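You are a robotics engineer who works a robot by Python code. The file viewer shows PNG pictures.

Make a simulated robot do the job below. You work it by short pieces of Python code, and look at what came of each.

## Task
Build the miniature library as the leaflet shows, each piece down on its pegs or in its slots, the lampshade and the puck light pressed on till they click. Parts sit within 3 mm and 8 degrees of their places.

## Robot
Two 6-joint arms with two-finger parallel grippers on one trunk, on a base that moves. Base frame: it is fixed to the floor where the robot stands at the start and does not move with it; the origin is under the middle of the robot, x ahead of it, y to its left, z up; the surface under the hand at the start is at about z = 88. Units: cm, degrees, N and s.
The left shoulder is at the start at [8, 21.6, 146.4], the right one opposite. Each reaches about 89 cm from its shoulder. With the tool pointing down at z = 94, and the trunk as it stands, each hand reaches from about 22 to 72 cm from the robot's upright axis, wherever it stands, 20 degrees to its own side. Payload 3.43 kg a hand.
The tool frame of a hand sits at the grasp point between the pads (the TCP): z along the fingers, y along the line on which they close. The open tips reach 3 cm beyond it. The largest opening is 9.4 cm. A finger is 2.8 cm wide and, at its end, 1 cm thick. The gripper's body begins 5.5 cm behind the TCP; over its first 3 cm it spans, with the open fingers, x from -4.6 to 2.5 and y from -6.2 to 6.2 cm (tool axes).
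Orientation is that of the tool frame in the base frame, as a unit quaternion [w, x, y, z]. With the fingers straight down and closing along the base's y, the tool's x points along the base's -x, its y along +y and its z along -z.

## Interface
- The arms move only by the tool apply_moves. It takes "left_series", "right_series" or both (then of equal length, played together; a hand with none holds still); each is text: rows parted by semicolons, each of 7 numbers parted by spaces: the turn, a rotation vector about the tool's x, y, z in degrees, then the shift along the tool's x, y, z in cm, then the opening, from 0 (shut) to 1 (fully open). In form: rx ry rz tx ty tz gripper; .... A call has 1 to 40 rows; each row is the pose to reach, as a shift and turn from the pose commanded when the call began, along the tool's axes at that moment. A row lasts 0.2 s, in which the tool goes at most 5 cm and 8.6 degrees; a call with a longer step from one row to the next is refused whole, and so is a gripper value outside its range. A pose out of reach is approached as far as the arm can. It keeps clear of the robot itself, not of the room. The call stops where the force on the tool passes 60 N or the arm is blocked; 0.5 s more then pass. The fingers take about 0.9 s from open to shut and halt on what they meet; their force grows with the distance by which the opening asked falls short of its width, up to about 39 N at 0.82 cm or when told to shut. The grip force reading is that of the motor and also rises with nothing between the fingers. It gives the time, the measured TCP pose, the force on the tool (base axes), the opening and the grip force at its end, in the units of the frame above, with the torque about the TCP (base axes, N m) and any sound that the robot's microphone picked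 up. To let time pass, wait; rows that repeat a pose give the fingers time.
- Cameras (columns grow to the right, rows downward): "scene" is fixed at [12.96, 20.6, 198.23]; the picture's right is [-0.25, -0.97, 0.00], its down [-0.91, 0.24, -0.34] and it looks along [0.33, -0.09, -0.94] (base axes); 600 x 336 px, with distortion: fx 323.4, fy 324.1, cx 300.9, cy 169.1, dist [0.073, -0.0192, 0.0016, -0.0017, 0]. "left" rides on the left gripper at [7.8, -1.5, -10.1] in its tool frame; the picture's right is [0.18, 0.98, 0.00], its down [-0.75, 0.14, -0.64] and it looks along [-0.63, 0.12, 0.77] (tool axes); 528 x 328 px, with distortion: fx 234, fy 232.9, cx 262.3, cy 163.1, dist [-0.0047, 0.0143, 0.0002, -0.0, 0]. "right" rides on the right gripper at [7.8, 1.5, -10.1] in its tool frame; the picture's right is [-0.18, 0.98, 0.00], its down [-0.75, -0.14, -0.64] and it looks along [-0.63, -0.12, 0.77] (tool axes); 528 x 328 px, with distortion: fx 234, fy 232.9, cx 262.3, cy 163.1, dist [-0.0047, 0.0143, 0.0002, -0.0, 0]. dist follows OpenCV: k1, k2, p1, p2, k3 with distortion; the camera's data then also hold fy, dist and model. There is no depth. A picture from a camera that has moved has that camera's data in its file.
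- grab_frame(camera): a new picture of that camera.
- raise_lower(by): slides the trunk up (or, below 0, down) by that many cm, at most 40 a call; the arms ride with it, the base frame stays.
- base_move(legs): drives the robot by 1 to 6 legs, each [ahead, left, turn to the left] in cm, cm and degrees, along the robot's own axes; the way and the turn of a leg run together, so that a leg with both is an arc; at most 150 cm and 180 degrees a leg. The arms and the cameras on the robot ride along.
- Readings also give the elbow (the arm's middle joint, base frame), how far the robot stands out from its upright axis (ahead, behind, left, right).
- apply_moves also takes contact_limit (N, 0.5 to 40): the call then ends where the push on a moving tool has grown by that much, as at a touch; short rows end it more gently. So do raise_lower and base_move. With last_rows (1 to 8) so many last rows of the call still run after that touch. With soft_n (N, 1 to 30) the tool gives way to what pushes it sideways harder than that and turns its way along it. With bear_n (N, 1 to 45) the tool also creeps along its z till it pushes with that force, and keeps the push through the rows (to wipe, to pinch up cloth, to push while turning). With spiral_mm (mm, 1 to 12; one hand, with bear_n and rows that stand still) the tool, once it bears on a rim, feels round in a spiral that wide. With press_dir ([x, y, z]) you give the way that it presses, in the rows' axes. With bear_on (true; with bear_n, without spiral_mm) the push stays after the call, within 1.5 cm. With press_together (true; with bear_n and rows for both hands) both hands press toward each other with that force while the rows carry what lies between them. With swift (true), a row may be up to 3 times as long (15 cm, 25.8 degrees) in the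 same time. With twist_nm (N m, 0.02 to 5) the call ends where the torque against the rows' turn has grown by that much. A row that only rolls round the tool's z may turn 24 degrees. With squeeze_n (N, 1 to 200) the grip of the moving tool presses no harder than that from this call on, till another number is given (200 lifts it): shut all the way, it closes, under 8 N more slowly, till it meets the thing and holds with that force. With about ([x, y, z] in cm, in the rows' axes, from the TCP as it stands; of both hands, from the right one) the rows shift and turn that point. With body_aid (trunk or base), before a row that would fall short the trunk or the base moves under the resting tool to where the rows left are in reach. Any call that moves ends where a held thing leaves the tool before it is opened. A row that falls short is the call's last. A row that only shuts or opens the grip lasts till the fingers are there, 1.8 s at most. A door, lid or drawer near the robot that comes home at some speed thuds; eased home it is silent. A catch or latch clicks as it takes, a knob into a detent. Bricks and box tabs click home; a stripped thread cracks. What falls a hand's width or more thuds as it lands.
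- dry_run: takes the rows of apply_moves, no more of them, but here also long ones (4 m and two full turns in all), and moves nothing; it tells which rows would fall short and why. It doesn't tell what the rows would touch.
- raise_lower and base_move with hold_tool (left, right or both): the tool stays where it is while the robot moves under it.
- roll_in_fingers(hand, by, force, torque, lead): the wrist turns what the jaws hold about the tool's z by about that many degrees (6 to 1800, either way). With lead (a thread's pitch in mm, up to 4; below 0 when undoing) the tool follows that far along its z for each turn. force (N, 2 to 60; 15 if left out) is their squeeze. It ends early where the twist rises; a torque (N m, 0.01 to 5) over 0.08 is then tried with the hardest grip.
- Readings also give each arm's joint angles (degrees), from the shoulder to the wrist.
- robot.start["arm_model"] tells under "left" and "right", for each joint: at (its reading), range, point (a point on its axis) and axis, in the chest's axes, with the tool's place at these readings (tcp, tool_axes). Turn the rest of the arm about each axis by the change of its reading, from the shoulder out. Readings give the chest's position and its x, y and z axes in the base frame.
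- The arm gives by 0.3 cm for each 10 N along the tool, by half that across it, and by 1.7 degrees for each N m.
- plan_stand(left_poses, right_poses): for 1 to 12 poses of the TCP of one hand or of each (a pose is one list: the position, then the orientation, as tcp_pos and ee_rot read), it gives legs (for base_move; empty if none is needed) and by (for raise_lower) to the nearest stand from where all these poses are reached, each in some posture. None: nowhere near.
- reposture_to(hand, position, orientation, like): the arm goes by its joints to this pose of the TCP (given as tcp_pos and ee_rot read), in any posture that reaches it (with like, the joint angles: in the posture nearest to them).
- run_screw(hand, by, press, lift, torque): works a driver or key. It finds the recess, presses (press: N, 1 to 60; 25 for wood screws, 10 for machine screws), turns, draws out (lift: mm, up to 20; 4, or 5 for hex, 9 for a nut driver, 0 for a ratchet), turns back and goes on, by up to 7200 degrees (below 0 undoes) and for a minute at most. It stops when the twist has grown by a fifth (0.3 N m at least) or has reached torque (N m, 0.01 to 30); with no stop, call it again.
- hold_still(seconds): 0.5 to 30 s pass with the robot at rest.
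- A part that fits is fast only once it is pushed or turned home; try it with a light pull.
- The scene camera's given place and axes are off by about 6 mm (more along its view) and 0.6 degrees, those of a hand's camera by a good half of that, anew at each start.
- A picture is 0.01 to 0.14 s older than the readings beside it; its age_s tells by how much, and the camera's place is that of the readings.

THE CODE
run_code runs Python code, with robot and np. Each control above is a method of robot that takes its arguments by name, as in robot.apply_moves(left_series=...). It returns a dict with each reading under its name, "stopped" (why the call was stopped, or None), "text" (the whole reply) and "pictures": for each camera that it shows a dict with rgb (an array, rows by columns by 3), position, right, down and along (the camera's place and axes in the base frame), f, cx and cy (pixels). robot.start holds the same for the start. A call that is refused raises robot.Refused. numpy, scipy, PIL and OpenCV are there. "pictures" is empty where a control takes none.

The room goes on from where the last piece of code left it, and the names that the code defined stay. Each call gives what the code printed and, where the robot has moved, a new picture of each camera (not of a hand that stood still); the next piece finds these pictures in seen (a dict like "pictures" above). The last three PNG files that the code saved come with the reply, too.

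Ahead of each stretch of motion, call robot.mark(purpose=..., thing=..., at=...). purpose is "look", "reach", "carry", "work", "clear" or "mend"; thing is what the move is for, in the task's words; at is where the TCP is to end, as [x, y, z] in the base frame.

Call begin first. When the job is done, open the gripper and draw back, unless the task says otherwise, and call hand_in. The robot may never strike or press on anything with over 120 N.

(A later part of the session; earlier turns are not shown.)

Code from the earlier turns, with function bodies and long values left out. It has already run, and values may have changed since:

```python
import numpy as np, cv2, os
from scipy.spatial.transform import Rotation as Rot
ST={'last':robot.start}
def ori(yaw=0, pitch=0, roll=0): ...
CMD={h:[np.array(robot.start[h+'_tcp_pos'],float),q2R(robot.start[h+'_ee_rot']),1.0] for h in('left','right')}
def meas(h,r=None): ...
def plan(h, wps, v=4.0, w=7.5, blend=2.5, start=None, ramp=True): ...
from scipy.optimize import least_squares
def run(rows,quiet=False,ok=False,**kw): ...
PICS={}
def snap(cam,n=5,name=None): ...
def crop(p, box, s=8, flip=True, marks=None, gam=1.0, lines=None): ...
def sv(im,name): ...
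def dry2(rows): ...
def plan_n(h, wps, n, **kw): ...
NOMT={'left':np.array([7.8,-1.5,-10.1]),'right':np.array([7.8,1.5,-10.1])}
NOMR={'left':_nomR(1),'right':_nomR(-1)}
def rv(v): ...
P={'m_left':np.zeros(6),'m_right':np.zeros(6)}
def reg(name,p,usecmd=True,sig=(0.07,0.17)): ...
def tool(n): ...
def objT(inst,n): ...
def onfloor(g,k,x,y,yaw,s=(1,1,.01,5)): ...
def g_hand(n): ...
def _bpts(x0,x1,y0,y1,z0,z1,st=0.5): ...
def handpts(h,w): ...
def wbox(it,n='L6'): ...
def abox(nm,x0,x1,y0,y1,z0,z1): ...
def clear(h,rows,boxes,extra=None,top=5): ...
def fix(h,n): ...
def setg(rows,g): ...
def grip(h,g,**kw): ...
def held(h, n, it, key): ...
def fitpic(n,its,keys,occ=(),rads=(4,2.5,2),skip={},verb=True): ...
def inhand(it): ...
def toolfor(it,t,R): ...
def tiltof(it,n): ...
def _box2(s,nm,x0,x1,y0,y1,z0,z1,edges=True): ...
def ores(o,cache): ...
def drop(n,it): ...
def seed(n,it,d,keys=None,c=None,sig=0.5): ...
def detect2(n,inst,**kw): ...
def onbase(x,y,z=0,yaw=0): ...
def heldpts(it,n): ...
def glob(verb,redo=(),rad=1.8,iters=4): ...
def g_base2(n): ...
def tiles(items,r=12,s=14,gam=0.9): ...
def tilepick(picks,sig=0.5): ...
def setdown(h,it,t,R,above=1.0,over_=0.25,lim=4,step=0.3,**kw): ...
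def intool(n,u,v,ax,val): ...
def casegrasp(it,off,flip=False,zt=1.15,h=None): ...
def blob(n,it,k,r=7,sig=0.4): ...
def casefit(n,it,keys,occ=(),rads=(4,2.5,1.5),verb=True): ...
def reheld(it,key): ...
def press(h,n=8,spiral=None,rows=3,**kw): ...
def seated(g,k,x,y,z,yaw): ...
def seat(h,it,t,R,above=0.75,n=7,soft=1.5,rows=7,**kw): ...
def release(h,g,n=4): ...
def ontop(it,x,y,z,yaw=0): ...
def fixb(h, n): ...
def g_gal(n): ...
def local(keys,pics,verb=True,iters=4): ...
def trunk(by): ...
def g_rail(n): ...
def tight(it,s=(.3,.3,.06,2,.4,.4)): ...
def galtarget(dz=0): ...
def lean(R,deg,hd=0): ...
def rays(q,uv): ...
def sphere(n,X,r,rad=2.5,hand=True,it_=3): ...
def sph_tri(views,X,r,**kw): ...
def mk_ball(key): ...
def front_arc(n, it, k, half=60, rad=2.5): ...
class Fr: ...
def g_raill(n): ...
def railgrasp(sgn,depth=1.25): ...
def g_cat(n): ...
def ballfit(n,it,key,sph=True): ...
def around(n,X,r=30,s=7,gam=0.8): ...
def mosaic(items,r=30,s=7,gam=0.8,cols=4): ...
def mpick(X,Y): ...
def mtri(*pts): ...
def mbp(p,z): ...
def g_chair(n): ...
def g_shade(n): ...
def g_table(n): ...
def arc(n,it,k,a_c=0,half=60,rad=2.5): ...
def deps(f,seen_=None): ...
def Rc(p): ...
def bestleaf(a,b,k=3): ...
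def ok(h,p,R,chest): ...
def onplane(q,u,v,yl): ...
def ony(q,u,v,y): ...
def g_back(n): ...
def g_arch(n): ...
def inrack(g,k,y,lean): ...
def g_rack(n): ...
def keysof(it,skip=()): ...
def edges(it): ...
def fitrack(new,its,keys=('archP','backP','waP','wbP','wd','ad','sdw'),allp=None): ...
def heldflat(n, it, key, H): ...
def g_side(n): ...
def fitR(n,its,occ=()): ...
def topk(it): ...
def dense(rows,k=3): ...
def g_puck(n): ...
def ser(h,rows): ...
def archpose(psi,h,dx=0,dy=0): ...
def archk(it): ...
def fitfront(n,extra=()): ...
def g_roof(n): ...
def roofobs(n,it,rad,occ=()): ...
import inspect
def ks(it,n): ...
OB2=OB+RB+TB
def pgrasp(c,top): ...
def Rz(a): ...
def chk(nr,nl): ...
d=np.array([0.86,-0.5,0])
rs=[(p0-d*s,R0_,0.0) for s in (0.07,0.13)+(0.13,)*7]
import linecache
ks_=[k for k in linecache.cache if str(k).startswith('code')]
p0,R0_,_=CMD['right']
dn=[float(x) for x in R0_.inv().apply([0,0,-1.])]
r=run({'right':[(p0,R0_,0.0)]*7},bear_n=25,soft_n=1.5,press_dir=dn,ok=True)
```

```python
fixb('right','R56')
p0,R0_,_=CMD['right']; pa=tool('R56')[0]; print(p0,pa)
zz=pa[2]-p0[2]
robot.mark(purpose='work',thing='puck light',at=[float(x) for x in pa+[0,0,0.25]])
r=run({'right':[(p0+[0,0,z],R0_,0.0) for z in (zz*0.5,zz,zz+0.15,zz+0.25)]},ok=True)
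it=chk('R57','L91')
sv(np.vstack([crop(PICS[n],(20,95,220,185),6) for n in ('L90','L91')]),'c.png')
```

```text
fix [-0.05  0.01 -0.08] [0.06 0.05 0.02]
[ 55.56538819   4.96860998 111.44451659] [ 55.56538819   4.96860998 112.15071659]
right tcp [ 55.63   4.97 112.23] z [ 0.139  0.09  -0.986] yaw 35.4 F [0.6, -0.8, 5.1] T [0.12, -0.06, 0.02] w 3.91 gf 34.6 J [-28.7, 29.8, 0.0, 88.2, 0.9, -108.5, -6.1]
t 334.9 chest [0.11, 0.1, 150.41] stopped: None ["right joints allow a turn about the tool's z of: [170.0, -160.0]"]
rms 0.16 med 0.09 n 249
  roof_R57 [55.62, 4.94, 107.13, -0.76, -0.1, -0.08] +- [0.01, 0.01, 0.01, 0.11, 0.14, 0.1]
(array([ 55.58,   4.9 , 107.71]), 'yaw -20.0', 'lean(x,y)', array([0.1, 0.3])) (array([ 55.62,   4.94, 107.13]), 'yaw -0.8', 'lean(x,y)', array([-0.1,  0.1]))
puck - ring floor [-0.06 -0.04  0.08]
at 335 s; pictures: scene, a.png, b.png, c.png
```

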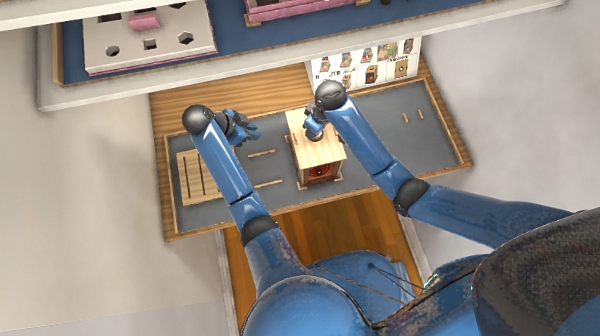

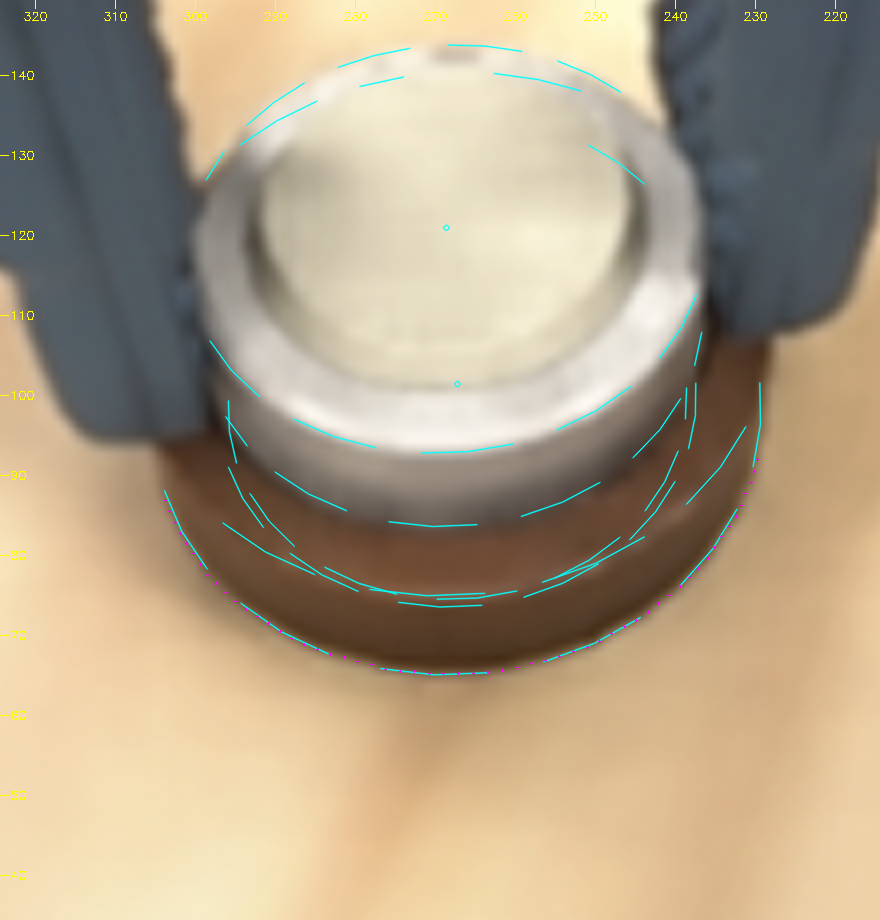

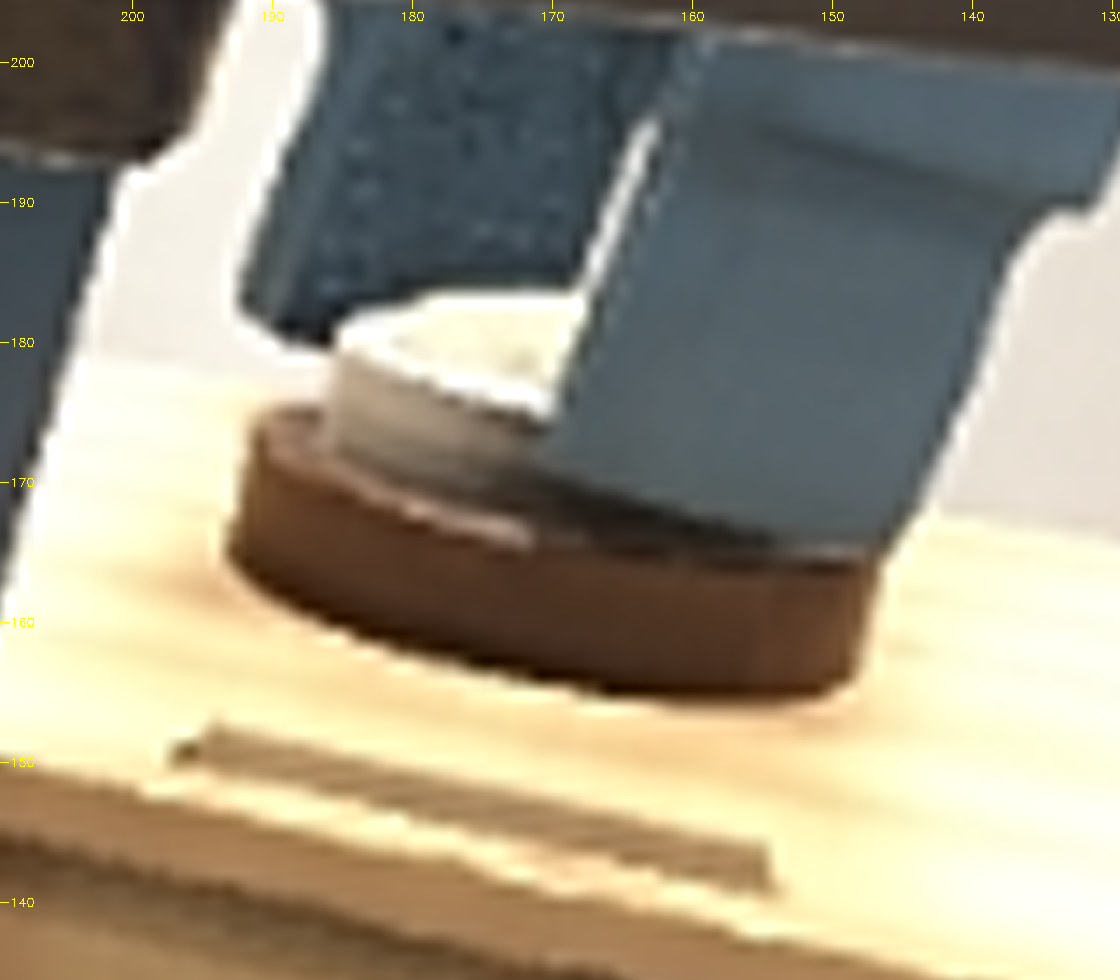

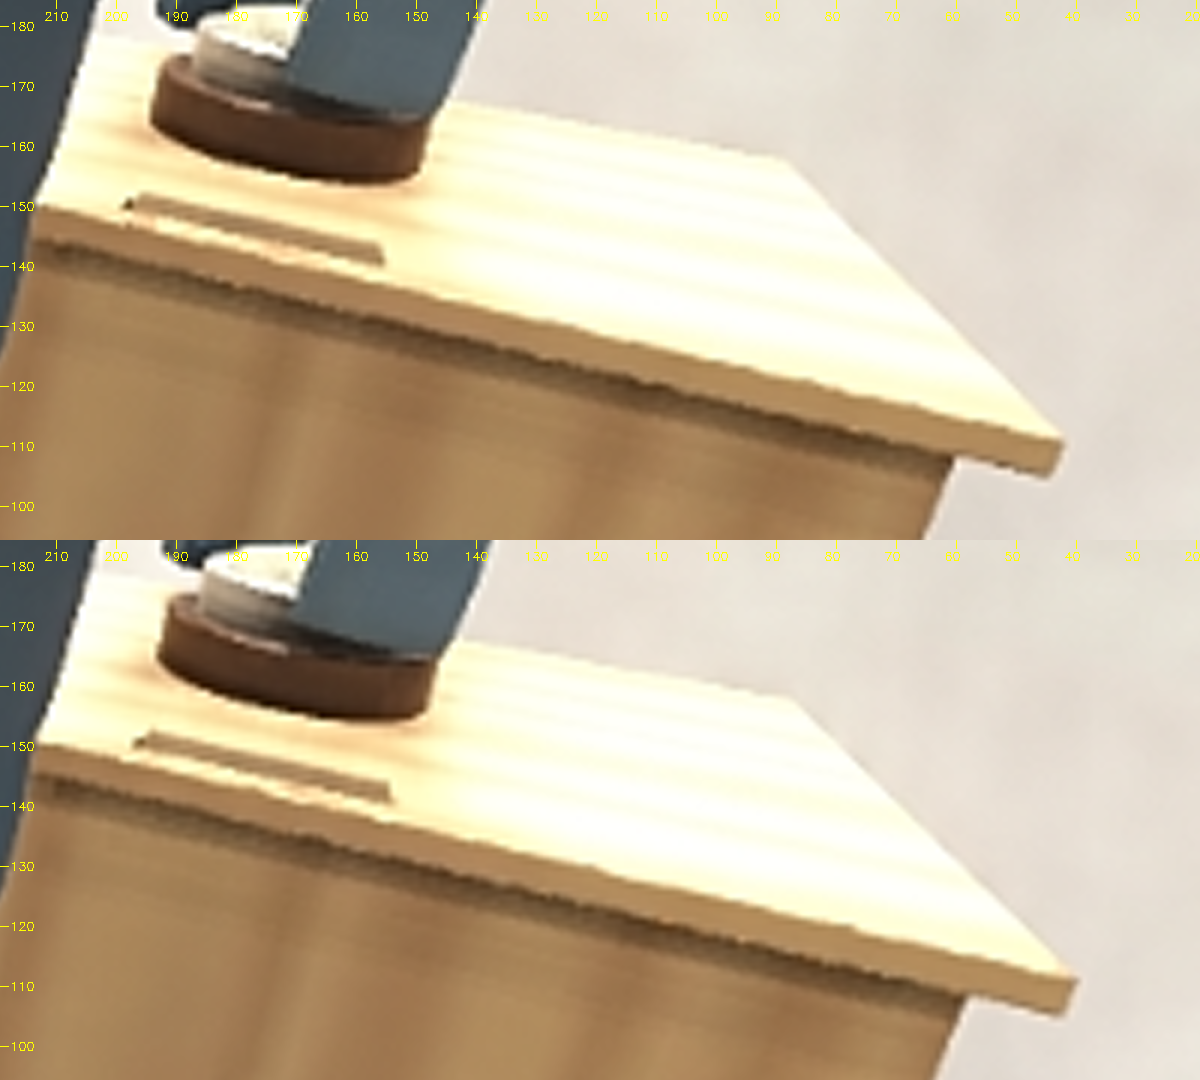

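```python
p0,R0_,_=CMD['right']
r=run({'right':[(p0+[0,0,z],R0_,0.0) for z in (0.25,0.45,0.58)]},ok=True)
it=chk('R58','L92')
sv(np.vstack([crop(PICS[n],(20,95,220,185),6) for n in ('L91','L92')]),'c.png')
```

```text
right tcp [ 55.5    5.04 112.64] z [ 0.133  0.087 -0.987] yaw 35.3 F [0.2, -0.1, -1.6] T [-0.01, 0.01, 0.01] w 3.91 gf 34.7 J [-28.9, 30.1, 0.0, 88.5, 0.8, -109.5, -6.0]
t 335.8 chest [0.23, -0.03, 150.39] stopped: None ["right joints allow a turn about the tool's z of: [170.0, -160.0]"]
rms 0.16 med 0.09 n 252
  roof_R58 [55.57, 4.99, 107.55, -0.82, -0.26, 0.1] +- [0.01, 0.01, 0.01, 0.11, 0.14, 0.1]
(array([ 55.54,   4.96, 108.14]), 'yaw -20.1', 'lean(x,y)', array([0.3, 0.5])) (array([ 55.57,   4.99, 107.55]), 'yaw -0.8', 'lean(x,y)', array([0.1, 0.3]))
puck - ring floor [-0.06 -0.04  0.1 ]
at 336 s; pictures: scene, right, a.png, b.png, c.png
```

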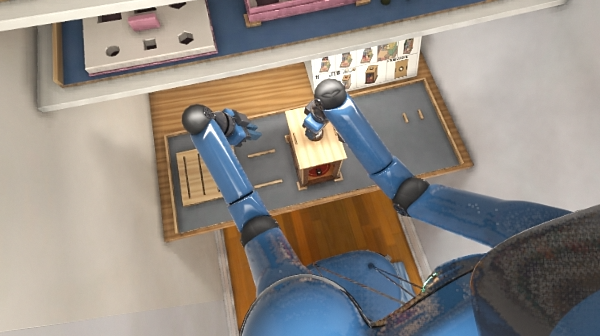

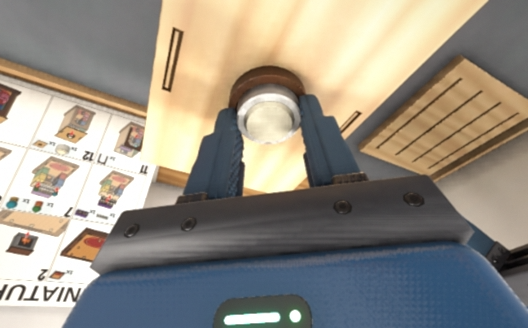

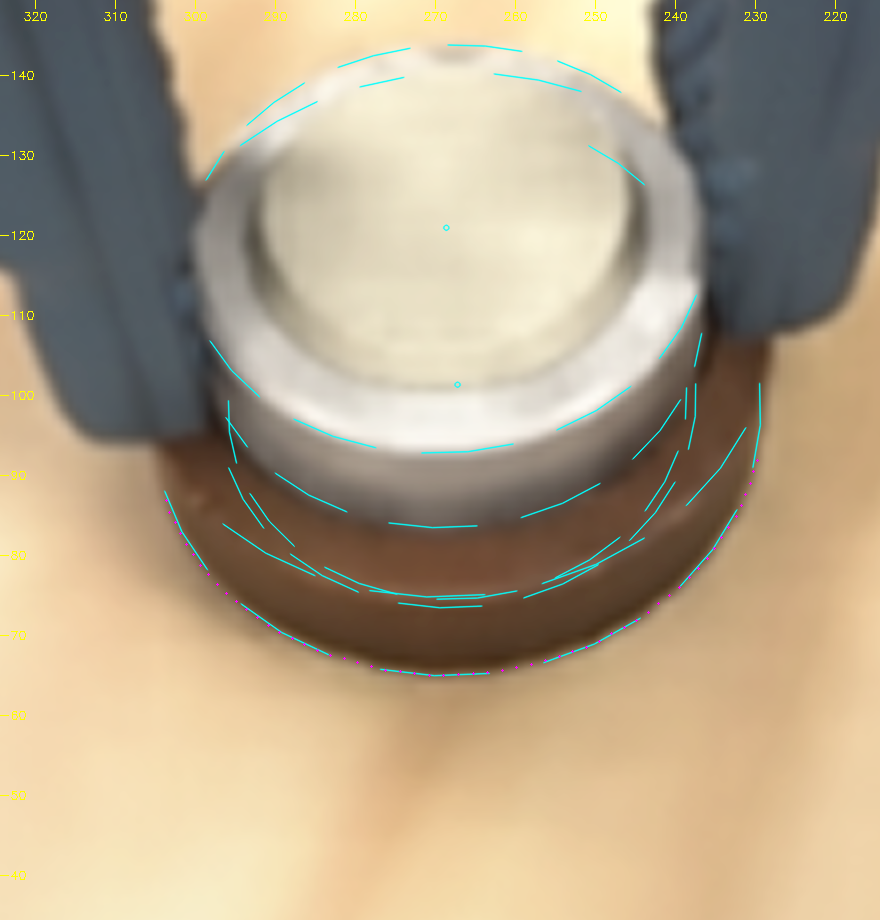

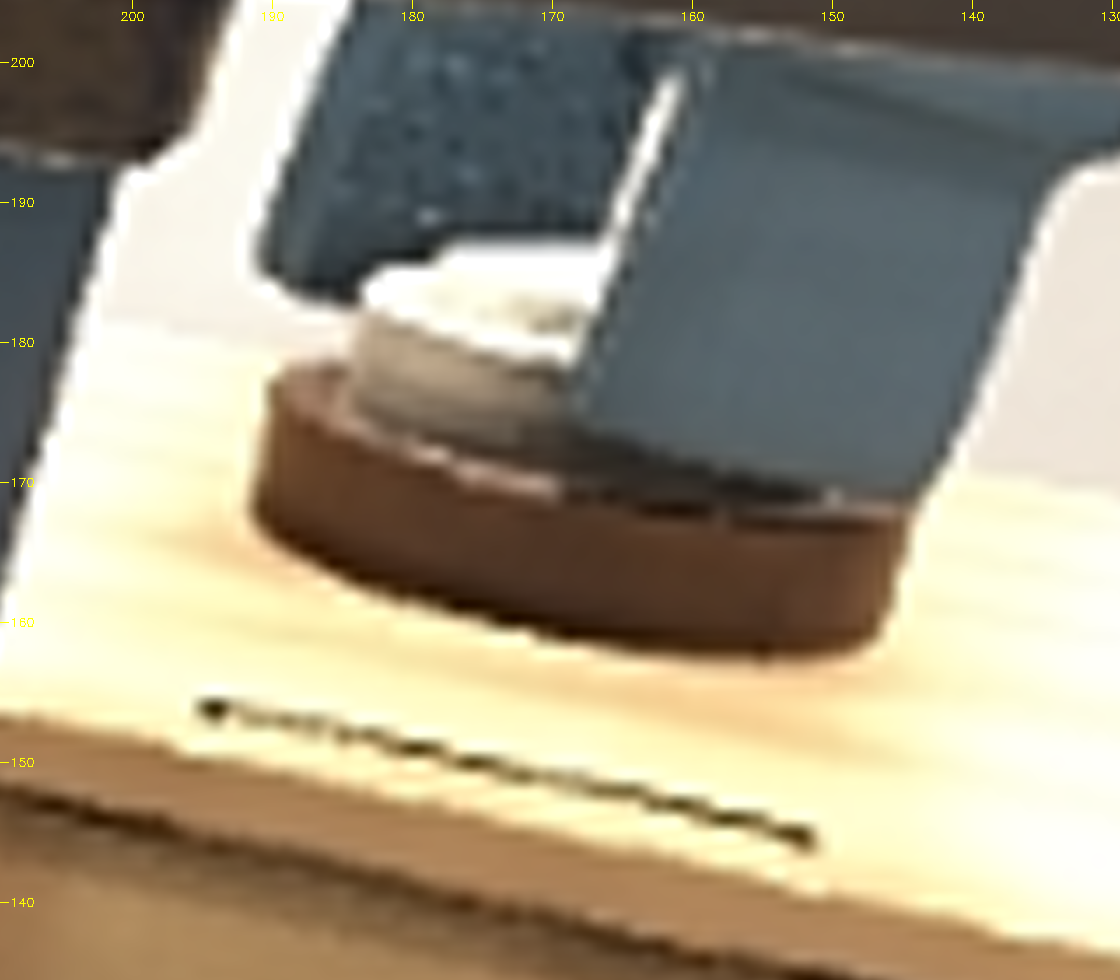

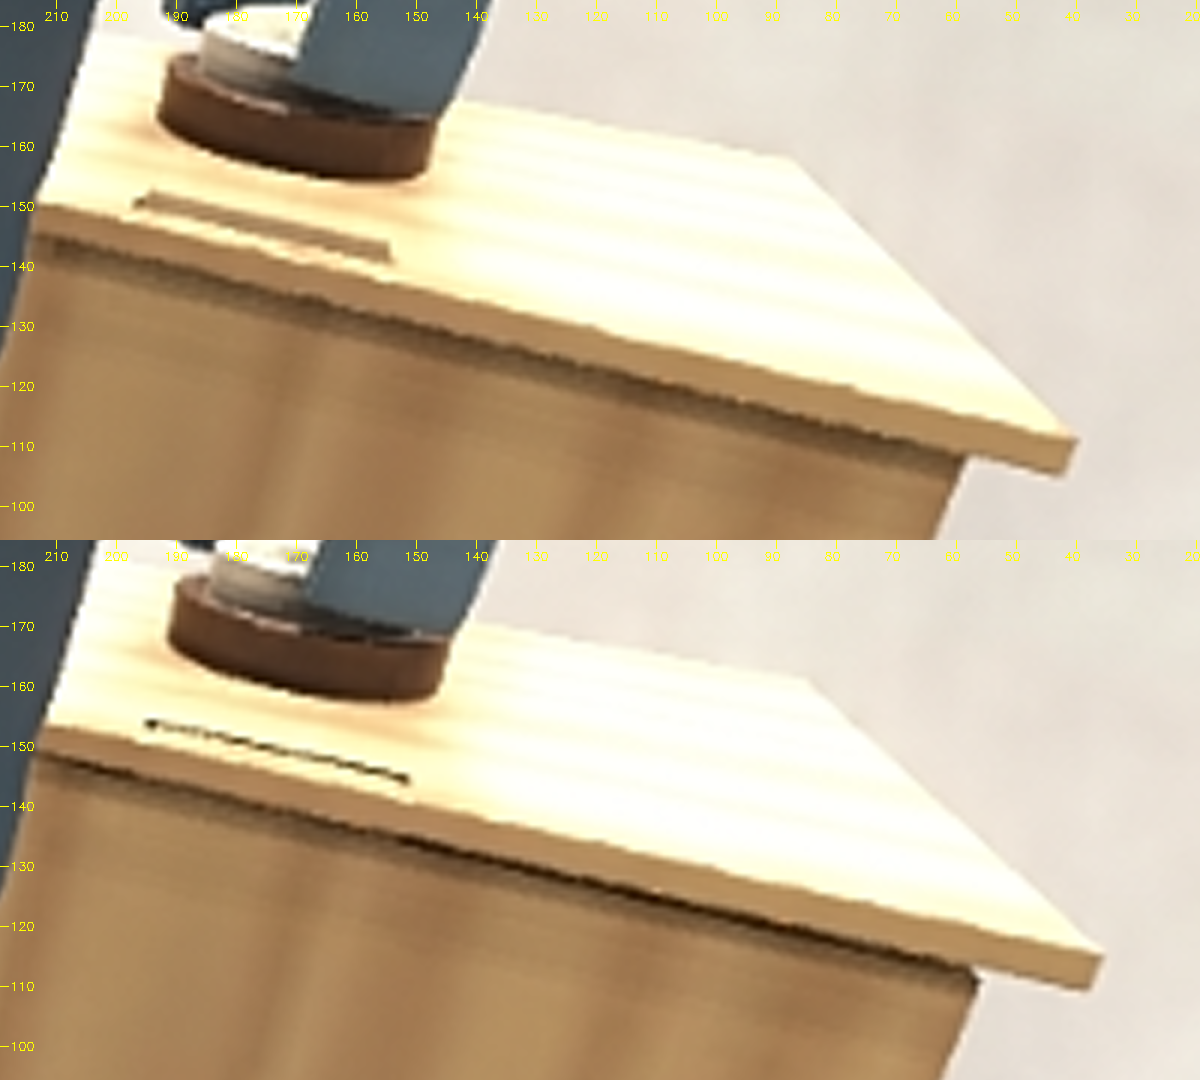

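```python
fix('right','R58')
robot.mark(purpose='work',thing='roof',at=[55.55,5.0,112.2])
r=press('right',4,rows=7,soft_n=1.5,press_dir=[float(x) for x in CMD['right'][1].inv().apply([0,0,-1.])])
it=chk('R59','L93')
sv(np.vstack([crop(PICS[n],(20,95,220,185),6) for n in ('L83','L93')]),'c.png')
```

```text
fix [-0.05 -0.02 -0.35] [-0.44  0.47 -0.  ]
right tcp [ 55.62   4.91 112.31] z [ 0.133  0.095 -0.987] yaw 35.3 F [-0.2, 0.0, 5.8] T [-0.03, 0.09, 0.0] w 3.91 gf 34.4 J [-28.7, 29.8, 0.0, 88.2, 1.0, -108.7, -6.1]
t 337.5 chest [0.11, 0.07, 150.39] stopped: None ["right joints allow a turn about the tool's z of: [170.0, -160.0]"]
rms 0.16 med 0.09 n 249
  roof_R59 [55.6, 5.02, 107.16, -0.83, 0.05, -0.05] +- [0.01, 0.01, 0.01, 0.11, 0.14, 0.1]
(array([ 55.56,   4.98, 107.75]), 'yaw -20.1', 'lean(x,y)', array([0.3, 0.1])) (array([ 55.6 ,   5.02, 107.16]), 'yaw -0.8', 'lean(x,y)', array([-0. , -0.1]))
puck - ring floor [-0.06 -0.04  0.09]
at 338 s; pictures: scene, right, a.png, b.png, c.png
```

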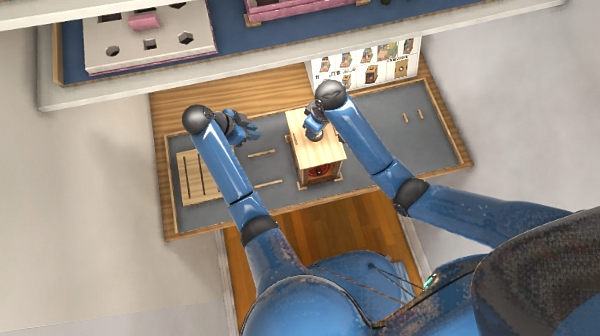

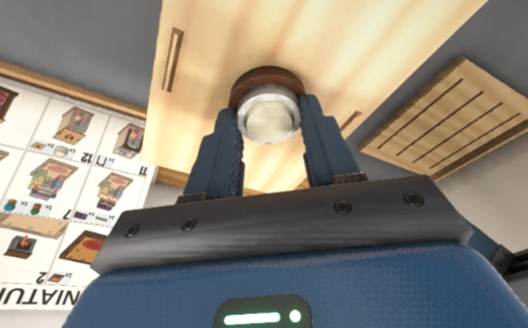

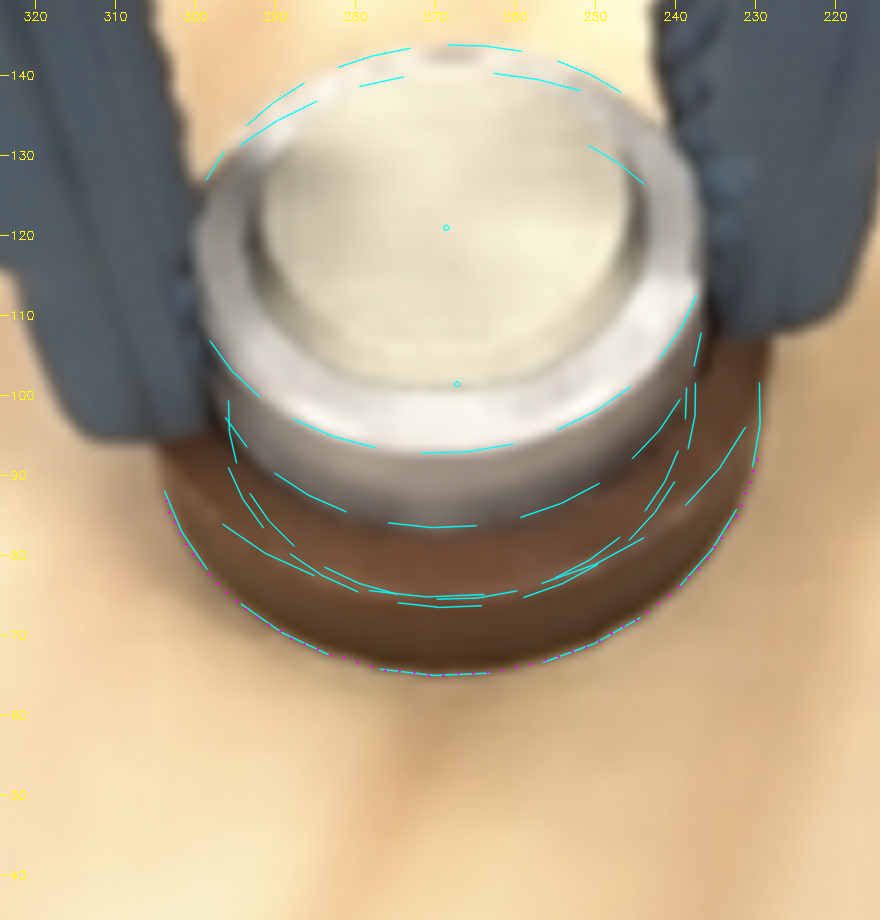

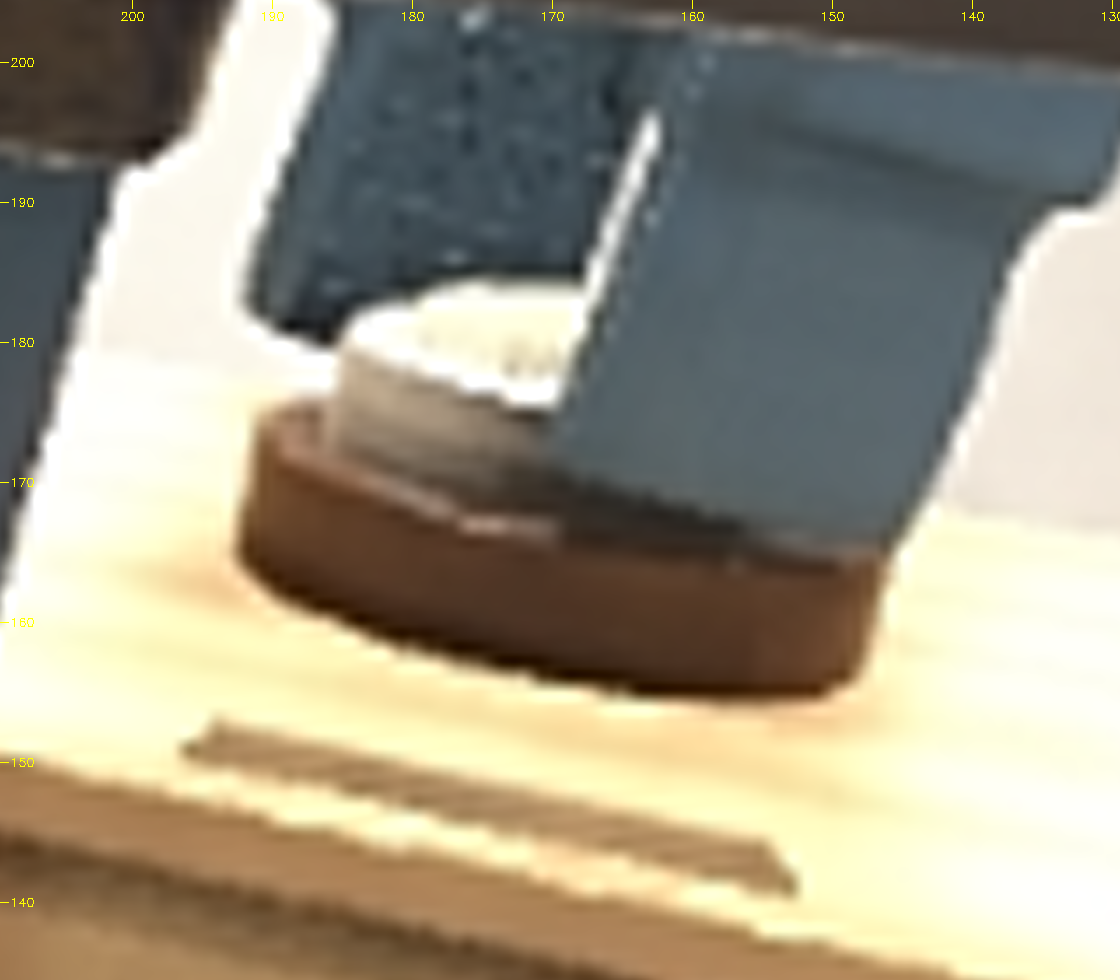

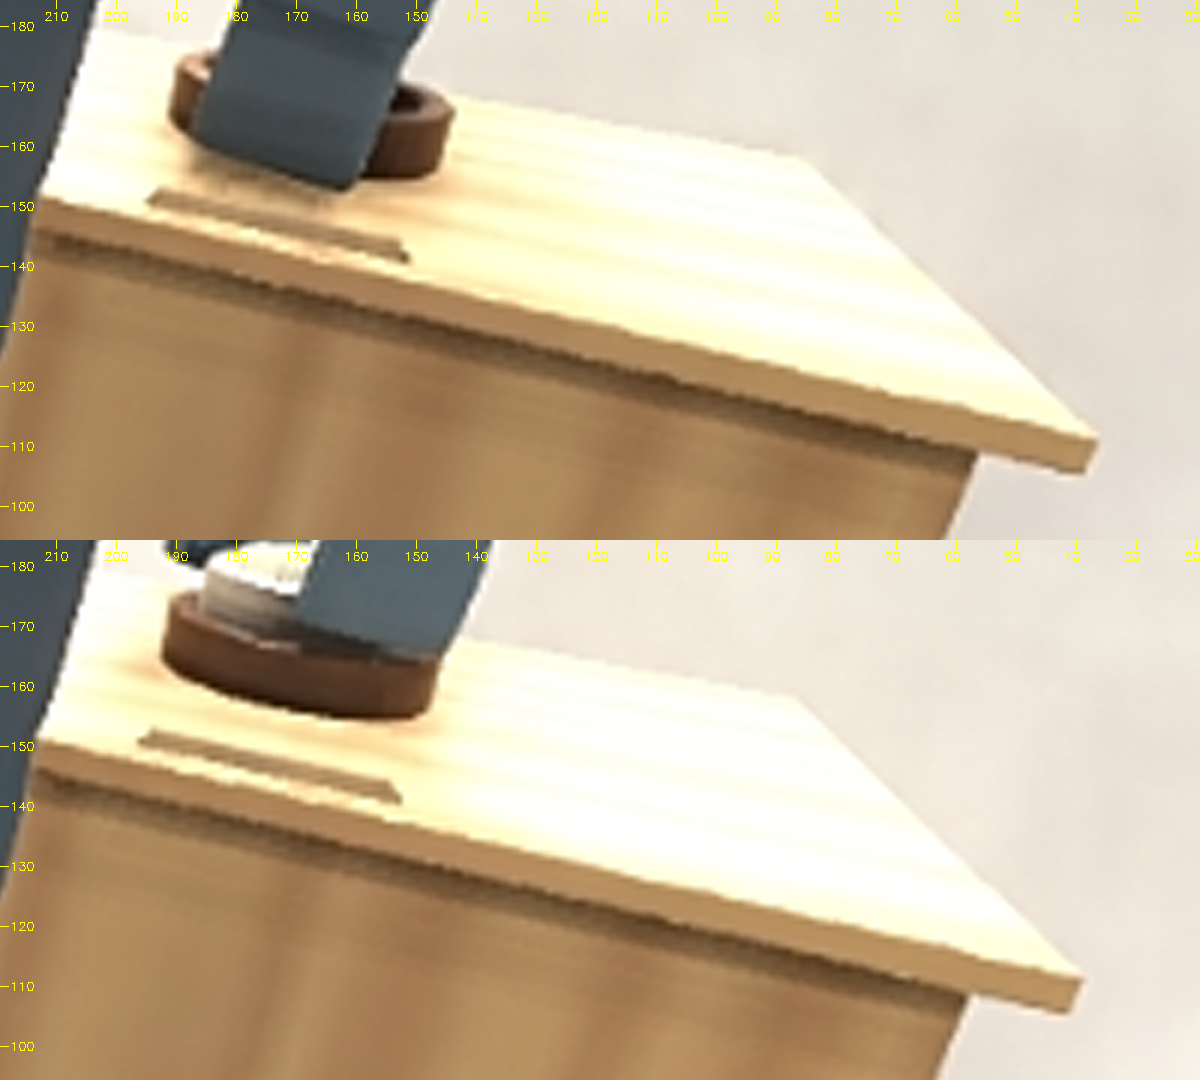

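```python
def campose(h,p,R):
    m=P['m_'+h]; B=R.as_matrix(); return p+B@(NOMT[h]+NOMR[h]@m[:3]), B@rv(m[3:])@NOMR[h]
def uvof(h,p,R,X):
    c,Rc_=campose(h,p,R); Y=(np.atleast_2d(X)-c)@Rc_; return np.c_[234*Y[:,0]/Y[:,2]+262.3,233*Y[:,1]/Y[:,2]+163.1],c
print(uvof('right',tool('R59')[0],Rot.from_matrix(tool('R59')[1]),[55.56,4.98,109.85]))
Xo=np.array([[46.4,0,91],[46.4,10,91],[46.4,4.9,105],[46.4,4.9,98]])
ch=np.array([0.21,-0.04,150.37])
for h,s in (('right',-1),('left',1)):
    res=[]
    for x in (34,37,40):
      for dy in (6,10,14):
        for z in (98,102,106):
          p=np.array([x,4.9+s*dy,z])
          f=lambda a: uvof(h,p,ori(a[0],a[1],0),Xo[3])[0][0]-[265,85]
          a=least_squares(f,[-s*30,40]).x; R=ori(a[0],a[1],0)
          q,e=ok(h,p,R,ch); uv,c=uvof(h,p,R,Xo)
          az=np.degrees(np.arctan2(4.9-c[1],46.4-c[0])); el=np.degrees(np.arctan2(c[2]-98,np.hypot(4.9-c[1],46.4-c[0])))
          if e<0.1: res.append((round(abs(az)),round(el),p.tolist(),a.round(0).tolist(),q.tolist(),uv[:3,1].round(0).tolist()))
    print(h); [print(' ',x) for x in sorted(res)[:14]]
```

```text
(array([[268.70668043, 120.86854477]]), array([ 47.47855024,   0.39521027, 121.29421359]))
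right
  (25, -14, [34.0, -1.0999999999999996, 98.0], [28.0, 83.0], [-55.0, -29.0, 0.0, 95.0, 62.0, 30.0, -54.0], [16.0, -3.0, 143.0])
  (25, 3, [34.0, -1.0999999999999996, 102.0], [28.0, 66.0], [-52.0, -32.0, 0.0, 115.0, -50.0, -29.0, 56.0], [13.0, 11.0, 148.0])
  (25, 18, [34.0, -1.0999999999999996, 106.0], [28.0, 51.0], [-48.0, -29.0, 0.0, 129.0, -19.0, -53.0, 24.0], [20.0, 28.0, 146.0])
  (31, -17, [37.0, -1.0999999999999996, 98.0], [34.0, 86.0], [-37.0, -26.0, 0.0, 91.0, 8.0, 21.0, -7.0], [8.0, -16.0, 147.0])
  (31, 4, [37.0, -1.0999999999999996, 102.0], [34.0, 65.0], [-37.0, -29.0, 0.0, 114.0, -5.0, -20.0, 6.0], [1.0, 6.0, 154.0])
  (32, 22, [37.0, -1.0999999999999996, 106.0], [35.0, 47.0], [-36.0, -24.0, 0.0, 128.0, -1.0, -57.0, 1.0], [11.0, 30.0, 151.0])
  (38, -12, [34.0, -5.1, 98.0], [41.0, 81.0], [-17.0, -32.0, 0.0, 98.0, 119.0, -28.0, -127.0], [21.0, 7.0, 140.0])
  (38, 2, [34.0, -5.1, 102.0], [41.0, 66.0], [-20.0, -36.0, 0.0, 117.0, 52.0, -25.0, -58.0], [15.0, 20.0, 143.0])
  (38, 16, [34.0, -5.1, 106.0], [41.0, 53.0], [-23.0, -34.0, 0.0, 131.0, 20.0, -47.0, -26.0], [18.0, 34.0, 142.0])
  (41, -22, [40.0, -1.0999999999999996, 98.0], [44.0, 91.0], [-20.0, -20.0, 0.0, 83.0, 135.0, -36.0, -140.0], [-1.0, -33.0, 150.0])
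  (42, 4, [40.0, -1.0999999999999996, 102.0], [45.0, 64.0], [-22.0, -24.0, 0.0, 112.0, 41.0, -32.0, -47.0], [-17.0, 3.0, 162.0])
  (42, 26, [40.0, -1.0999999999999996, 106.0], [46.0, 43.0], [-26.0, -17.0, 0.0, 125.0, 14.0, -68.0, -20.0], [-0.0, 37.0, 155.0])
  (46, -14, [37.0, -5.1, 98.0], [49.0, 83.0], [-4.0, -26.0, 0.0, 93.0, 103.0, -45.0, -115.0], [14.0, -0.0, 143.0])
  (46, 3, [37.0, -5.1, 102.0], [49.0, 66.0], [-8.0, -29.0, 0.0, 114.0, 60.0, -43.0, -71.0], [5.0, 17.0, 148.0])
left
  (23, -14, [34.0, 10.9, 98.0], [-28.0, 83.0], [-9.0, -36.0, 0.0, 98.0, -44.0, 28.0, 38.0], [-8.0, 14.0, 145.0])
  (24, 3, [34.0, 10.9, 102.0], [-28.0, 66.0], [-12.0, -41.0, 0.0, 119.0, 49.0, -20.0, -54.0], [7.0, 10.0, 150.0])
  (24, 18, [34.0, 10.9, 106.0], [-28.0, 51.0], [-15.0, -39.0, 0.0, 134.0, 15.0, -47.0, -19.0], [25.0, 17.0, 148.0])
  (29, -17, [37.0, 10.9, 98.0], [-34.0, 86.0], [4.0, -30.0, 0.0, 93.0, 116.0, -42.0, -127.0], [-23.0, 4.0, 150.0])
  (30, 3, [37.0, 10.9, 102.0], [-34.0, 65.0], [-1.0, -35.0, 0.0, 117.0, 58.0, -36.0, -67.0], [1.0, -3.0, 158.0])
  (30, 22, [37.0, 10.9, 106.0], [-35.0, 47.0], [-7.0, -31.0, 0.0, 132.0, 23.0, -60.0, -32.0], [27.0, 7.0, 154.0])
  (37, -12, [34.0, 14.9, 98.0], [-41.0, 81.0], [32.0, -30.0, 0.0, 97.0, 88.0, -71.0, -112.0], [3.0, 18.0, 142.0])
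  (37, 2, [34.0, 14.9, 102.0], [-41.0, 66.0], [26.0, -35.0, 0.0, 117.0, 68.0, -66.0, -89.0], [17.0, 12.0, 146.0])
  (37, 16, [34.0, 14.9, 106.0], [-42.0, 53.0], [17.0, -35.0, 0.0, 131.0, 46.0, -70.0, -65.0], [32.0, 15.0, 144.0])
  (39, -22, [40.0, 10.9, 98.0], [-43.0, 91.0], [12.0, -21.0, 0.0, 84.0, 108.0, -60.0, -122.0], [-42.0, -6.0, 153.0])
  (40, 4, [40.0, 10.9, 102.0], [-44.0, 64.0], [7.0, -27.0, 0.0, 113.0, 60.0, -54.0, -74.0], [-2.0, -23.0, 165.0])
  (40, 26, [40.0, 10.9, 106.0], [-45.0, 43.0], [-2.0, -21.0, 0.0, 128.0, 28.0, -75.0, -42.0], [33.0, -6.0, 159.0])
  (44, -14, [37.0, 14.9, 98.0], [-49.0, 83.0], [29.0, -23.0, 0.0, 92.0, 87.0, -76.0, -110.0], [-5.0, 10.0, 145.0])
  (45, 3, [37.0, 14.9, 102.0], [-49.0, 66.0], [24.0, -27.0, 0.0, 113.0, 66.0, -73.0, -87.0], [14.0, 1.0, 151.0])
at 338 s; pictures: none, as the robot has not moved
```

```python
fixb('right','R59')
p0,R0_,_=CMD['right']
pE=np.array([34.5,0.5,105.5]); a=least_squares(lambda a: uvof('right',pE,ori(a[0],a[1],0),Xo[3])[0][0]-[265,85],[20,50]).x; print(a)
RE=ori(a[0],a[1],0)
pr=p0+np.array([0,0,0.22])
first=[(pr+np.array([0,0,d]),R0_,0.6) for d in (0.5,1.2)]
wps=[(np.array([53.5,3.6,113.9]),ori(34,16,0),0.8),(np.array([48.5,1.5,113.6]),ori(31,27,0),1.0),(np.array([41,0.5,111]),ori(27,42,0),1.0),(pE,RE,1.0)]
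rowsR=first+plan('right',wps,v=3.0,w=6,blend=2.5,start=list(first[-1]))
print(len(rowsR),[(ok('right',r_[0],r_[1],ch)[0][[3,5]].tolist(),ok('right',r_[0],r_[1],ch)[1]) for r_ in rowsR])
tq=np.array([55.6,5.0,107.6])
OB3=[b for b in OB2 if b[0]!='puck']+[('pk',tq,np.eye(3),np.array([-1.5,-1.5,0]),np.array([1.5,1.5,2.4]))]
clear('right',dense(rowsR[1:],4),OB3,top=6)
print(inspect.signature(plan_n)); print(CMD['left'][0],meas('left')[0])
rowsL=plan_n('left',[(np.array([50,30,110]),ori(-60,33,0),1.0)],len(rowsR))
print(len(rowsL), ok('left',rowsL[-1][0],rowsL[-1][1],ch)); clear('left',dense(rowsL,3),OB3,top=4)
sav=list(CMD['right']); print(dry2({'right':rowsR,'left':rowsL}))
```

```text
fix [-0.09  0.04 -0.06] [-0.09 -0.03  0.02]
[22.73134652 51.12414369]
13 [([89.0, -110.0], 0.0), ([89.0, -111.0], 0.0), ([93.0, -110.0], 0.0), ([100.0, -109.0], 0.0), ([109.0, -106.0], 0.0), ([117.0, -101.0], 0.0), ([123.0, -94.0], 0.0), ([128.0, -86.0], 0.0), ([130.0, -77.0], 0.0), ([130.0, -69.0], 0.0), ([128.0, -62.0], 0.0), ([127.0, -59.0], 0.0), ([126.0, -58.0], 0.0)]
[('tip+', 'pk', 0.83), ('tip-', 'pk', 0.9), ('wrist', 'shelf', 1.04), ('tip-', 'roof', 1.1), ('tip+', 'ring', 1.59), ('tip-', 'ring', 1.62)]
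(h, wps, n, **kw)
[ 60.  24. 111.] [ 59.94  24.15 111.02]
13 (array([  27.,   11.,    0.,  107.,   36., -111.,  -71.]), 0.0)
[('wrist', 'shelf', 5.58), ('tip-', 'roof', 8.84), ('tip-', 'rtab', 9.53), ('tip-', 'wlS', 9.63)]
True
at 338 s; pictures: scene
```

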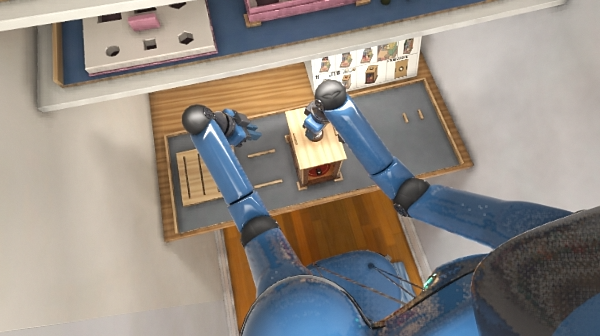

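```python
robot.mark(purpose='clear',thing='puck light',at=[float(x) for x in pE])
r=run({'right':[(pr,R0_,0.6),(pr,R0_,0.6)]})
it=chk('R60','L94')
```

```text
right tcp [ 55.65   4.92 112.26] z [ 0.134  0.093 -0.987] yaw 35.4 F [0.6, -0.5, 0.2] T [0.0, 0.0, 0.0] w 5.68 gf 0.1 J [-28.7, 29.7, 0.0, 88.2, 1.0, -108.7, -6.1]
t 338.3 chest [0.22, 0.02, 150.52] stopped: None ["right joints allow a turn about the tool's z of: [170.0, -160.0]"]
rms 0.19 med 0.09 n 252
  roof_R60 [55.6, 5.0, 107.16, -0.77, 0.04, -0.07] +- [0.01, 0.01, 0.02, 0.1, 0.14, 0.09]
(array([ 55.59,   4.98, 107.7 ]), 'yaw -20.0', 'lean(x,y)', array([0.3, 0.2])) (array([ 55.6 ,   5.  , 107.16]), 'yaw -0.8', 'lean(x,y)', array([-0.1, -0. ]))
puck - ring floor [-0.04 -0.02  0.04]
at 338 s; pictures: scene, right, a.png, b.png
```

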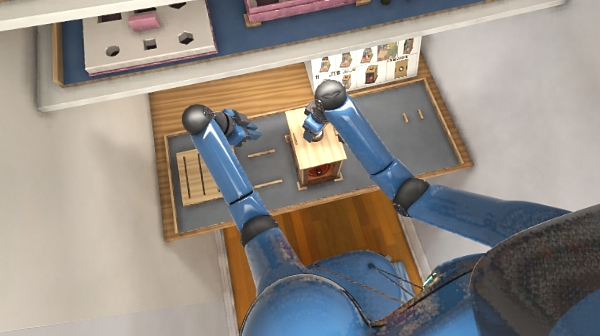

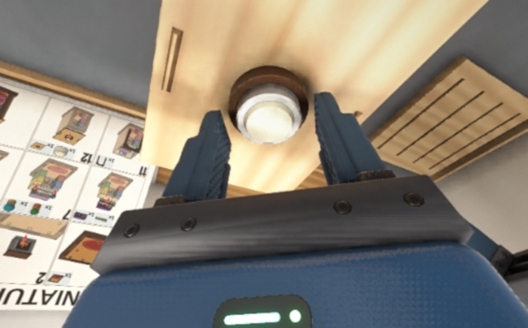

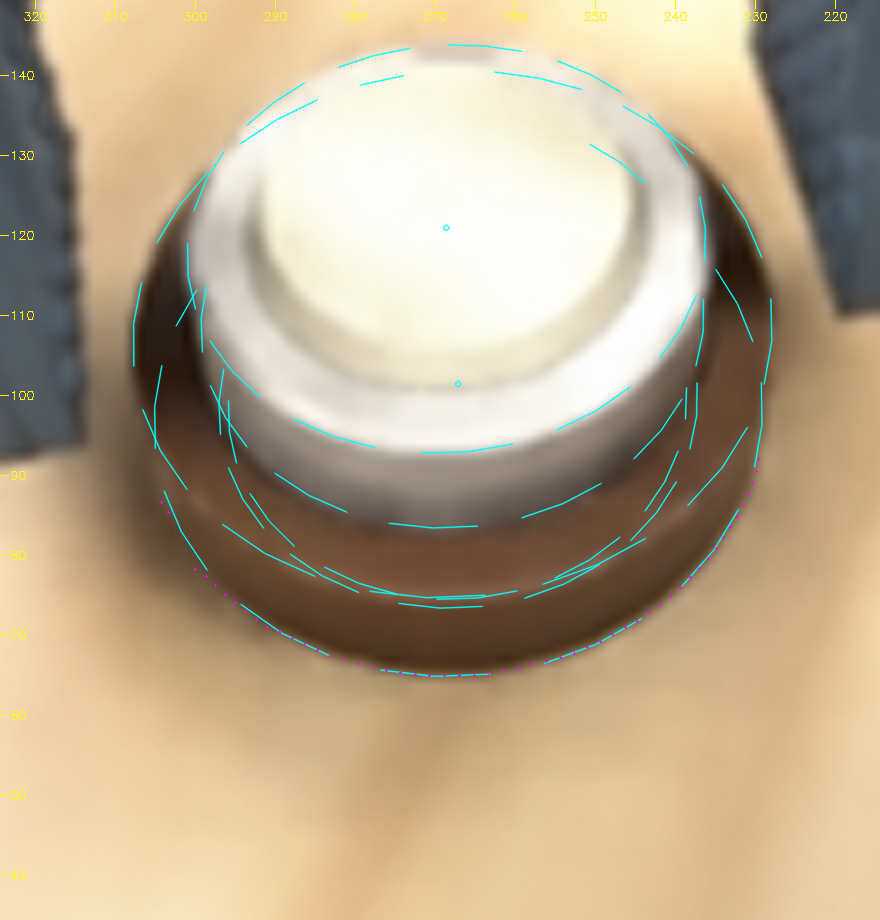

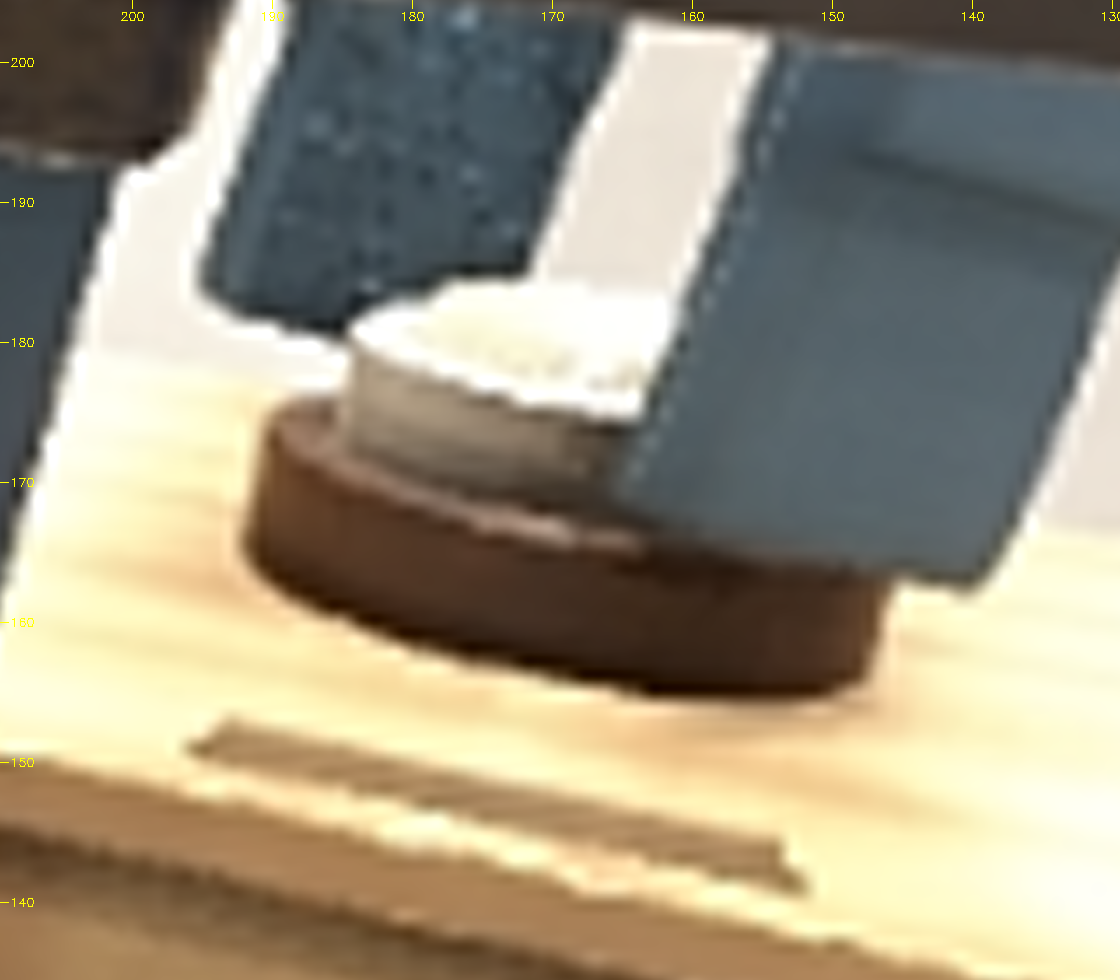

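```python
fix('right','R60')
pr,R0_,_=CMD['right']
first=[(pr+np.array([0,0,d]),R0_,0.6) for d in (0.5,1.2)]
wps=[(np.array([53.5,3.6,113.9]),ori(34,16,0),0.8),(np.array([48.5,1.5,113.9]),ori(31,27,0),1.0),(np.array([40,0.5,112.5]),ori(27,42,0),1.0),(pE,RE,1.0)]
rowsR=first+plan('right',wps,v=3.0,w=6,blend=2.5,start=list(first[-1]))
clear('right',dense(rowsR[1:],4),OB3,top=5)
rowsL=plan_n('left',[(np.array([50,30,110]),ori(-60,33,0),1.0)],len(rowsR))
assert dry2({'right':rowsR,'left':rowsL})
robot.mark(purpose='clear',thing='miniature library',at=[float(x) for x in pE])
r=run({'right':rowsR,'left':rowsL})
reg('R61',snap('right'),False); reg('L95',snap('left'),False); sc=snap('scene')
sv(crop(PICS['R61'],(170,0,370,200),6,gam=0.6),'a.png')
sv(crop(sc,(270,90,370,200),10,False),'b.png')
```

```text
fix [ 0.03  0.01 -0.08] [-0.06 -0.01  0.05]
[('tip+', 'pk', 0.78), ('tip-', 'pk', 0.87), ('wrist', 'shelf', 1.1), ('tip+', 'ring', 1.5), ('tip-', 'ring', 1.54)]
right tcp [ 34.44   0.71 105.71] z [ 0.718  0.296 -0.63 ] yaw 22.5 F [-0.2, 0.2, 0.5] T [-0.02, -0.02, 0.01] w 9.35 gf 0.1 J [-54.2, -25.2, 0.0, 126.4, -28.9, -58.4, 37.4]
left tcp [ 49.9   30.07 109.95] z [ 0.276 -0.471 -0.838] yaw -59.8 F [-0.6, 0.1, -0.2] T [0.01, 0.01, -0.04] w 9.21 gf 0.0 J [26.4, 11.2, 0.0, 106.9, 35.8, -111.4, -71.1]
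t 341.4 chest [0.23, 0.04, 150.52] stopped: None ["left joints allow a turn about the tool's z of: [100.0, -240.0]", "right joints allow a turn about the tool's z of: [130.0, -210.0]"]
at 341 s; pictures: scene, right, left, a.png, b.png
```

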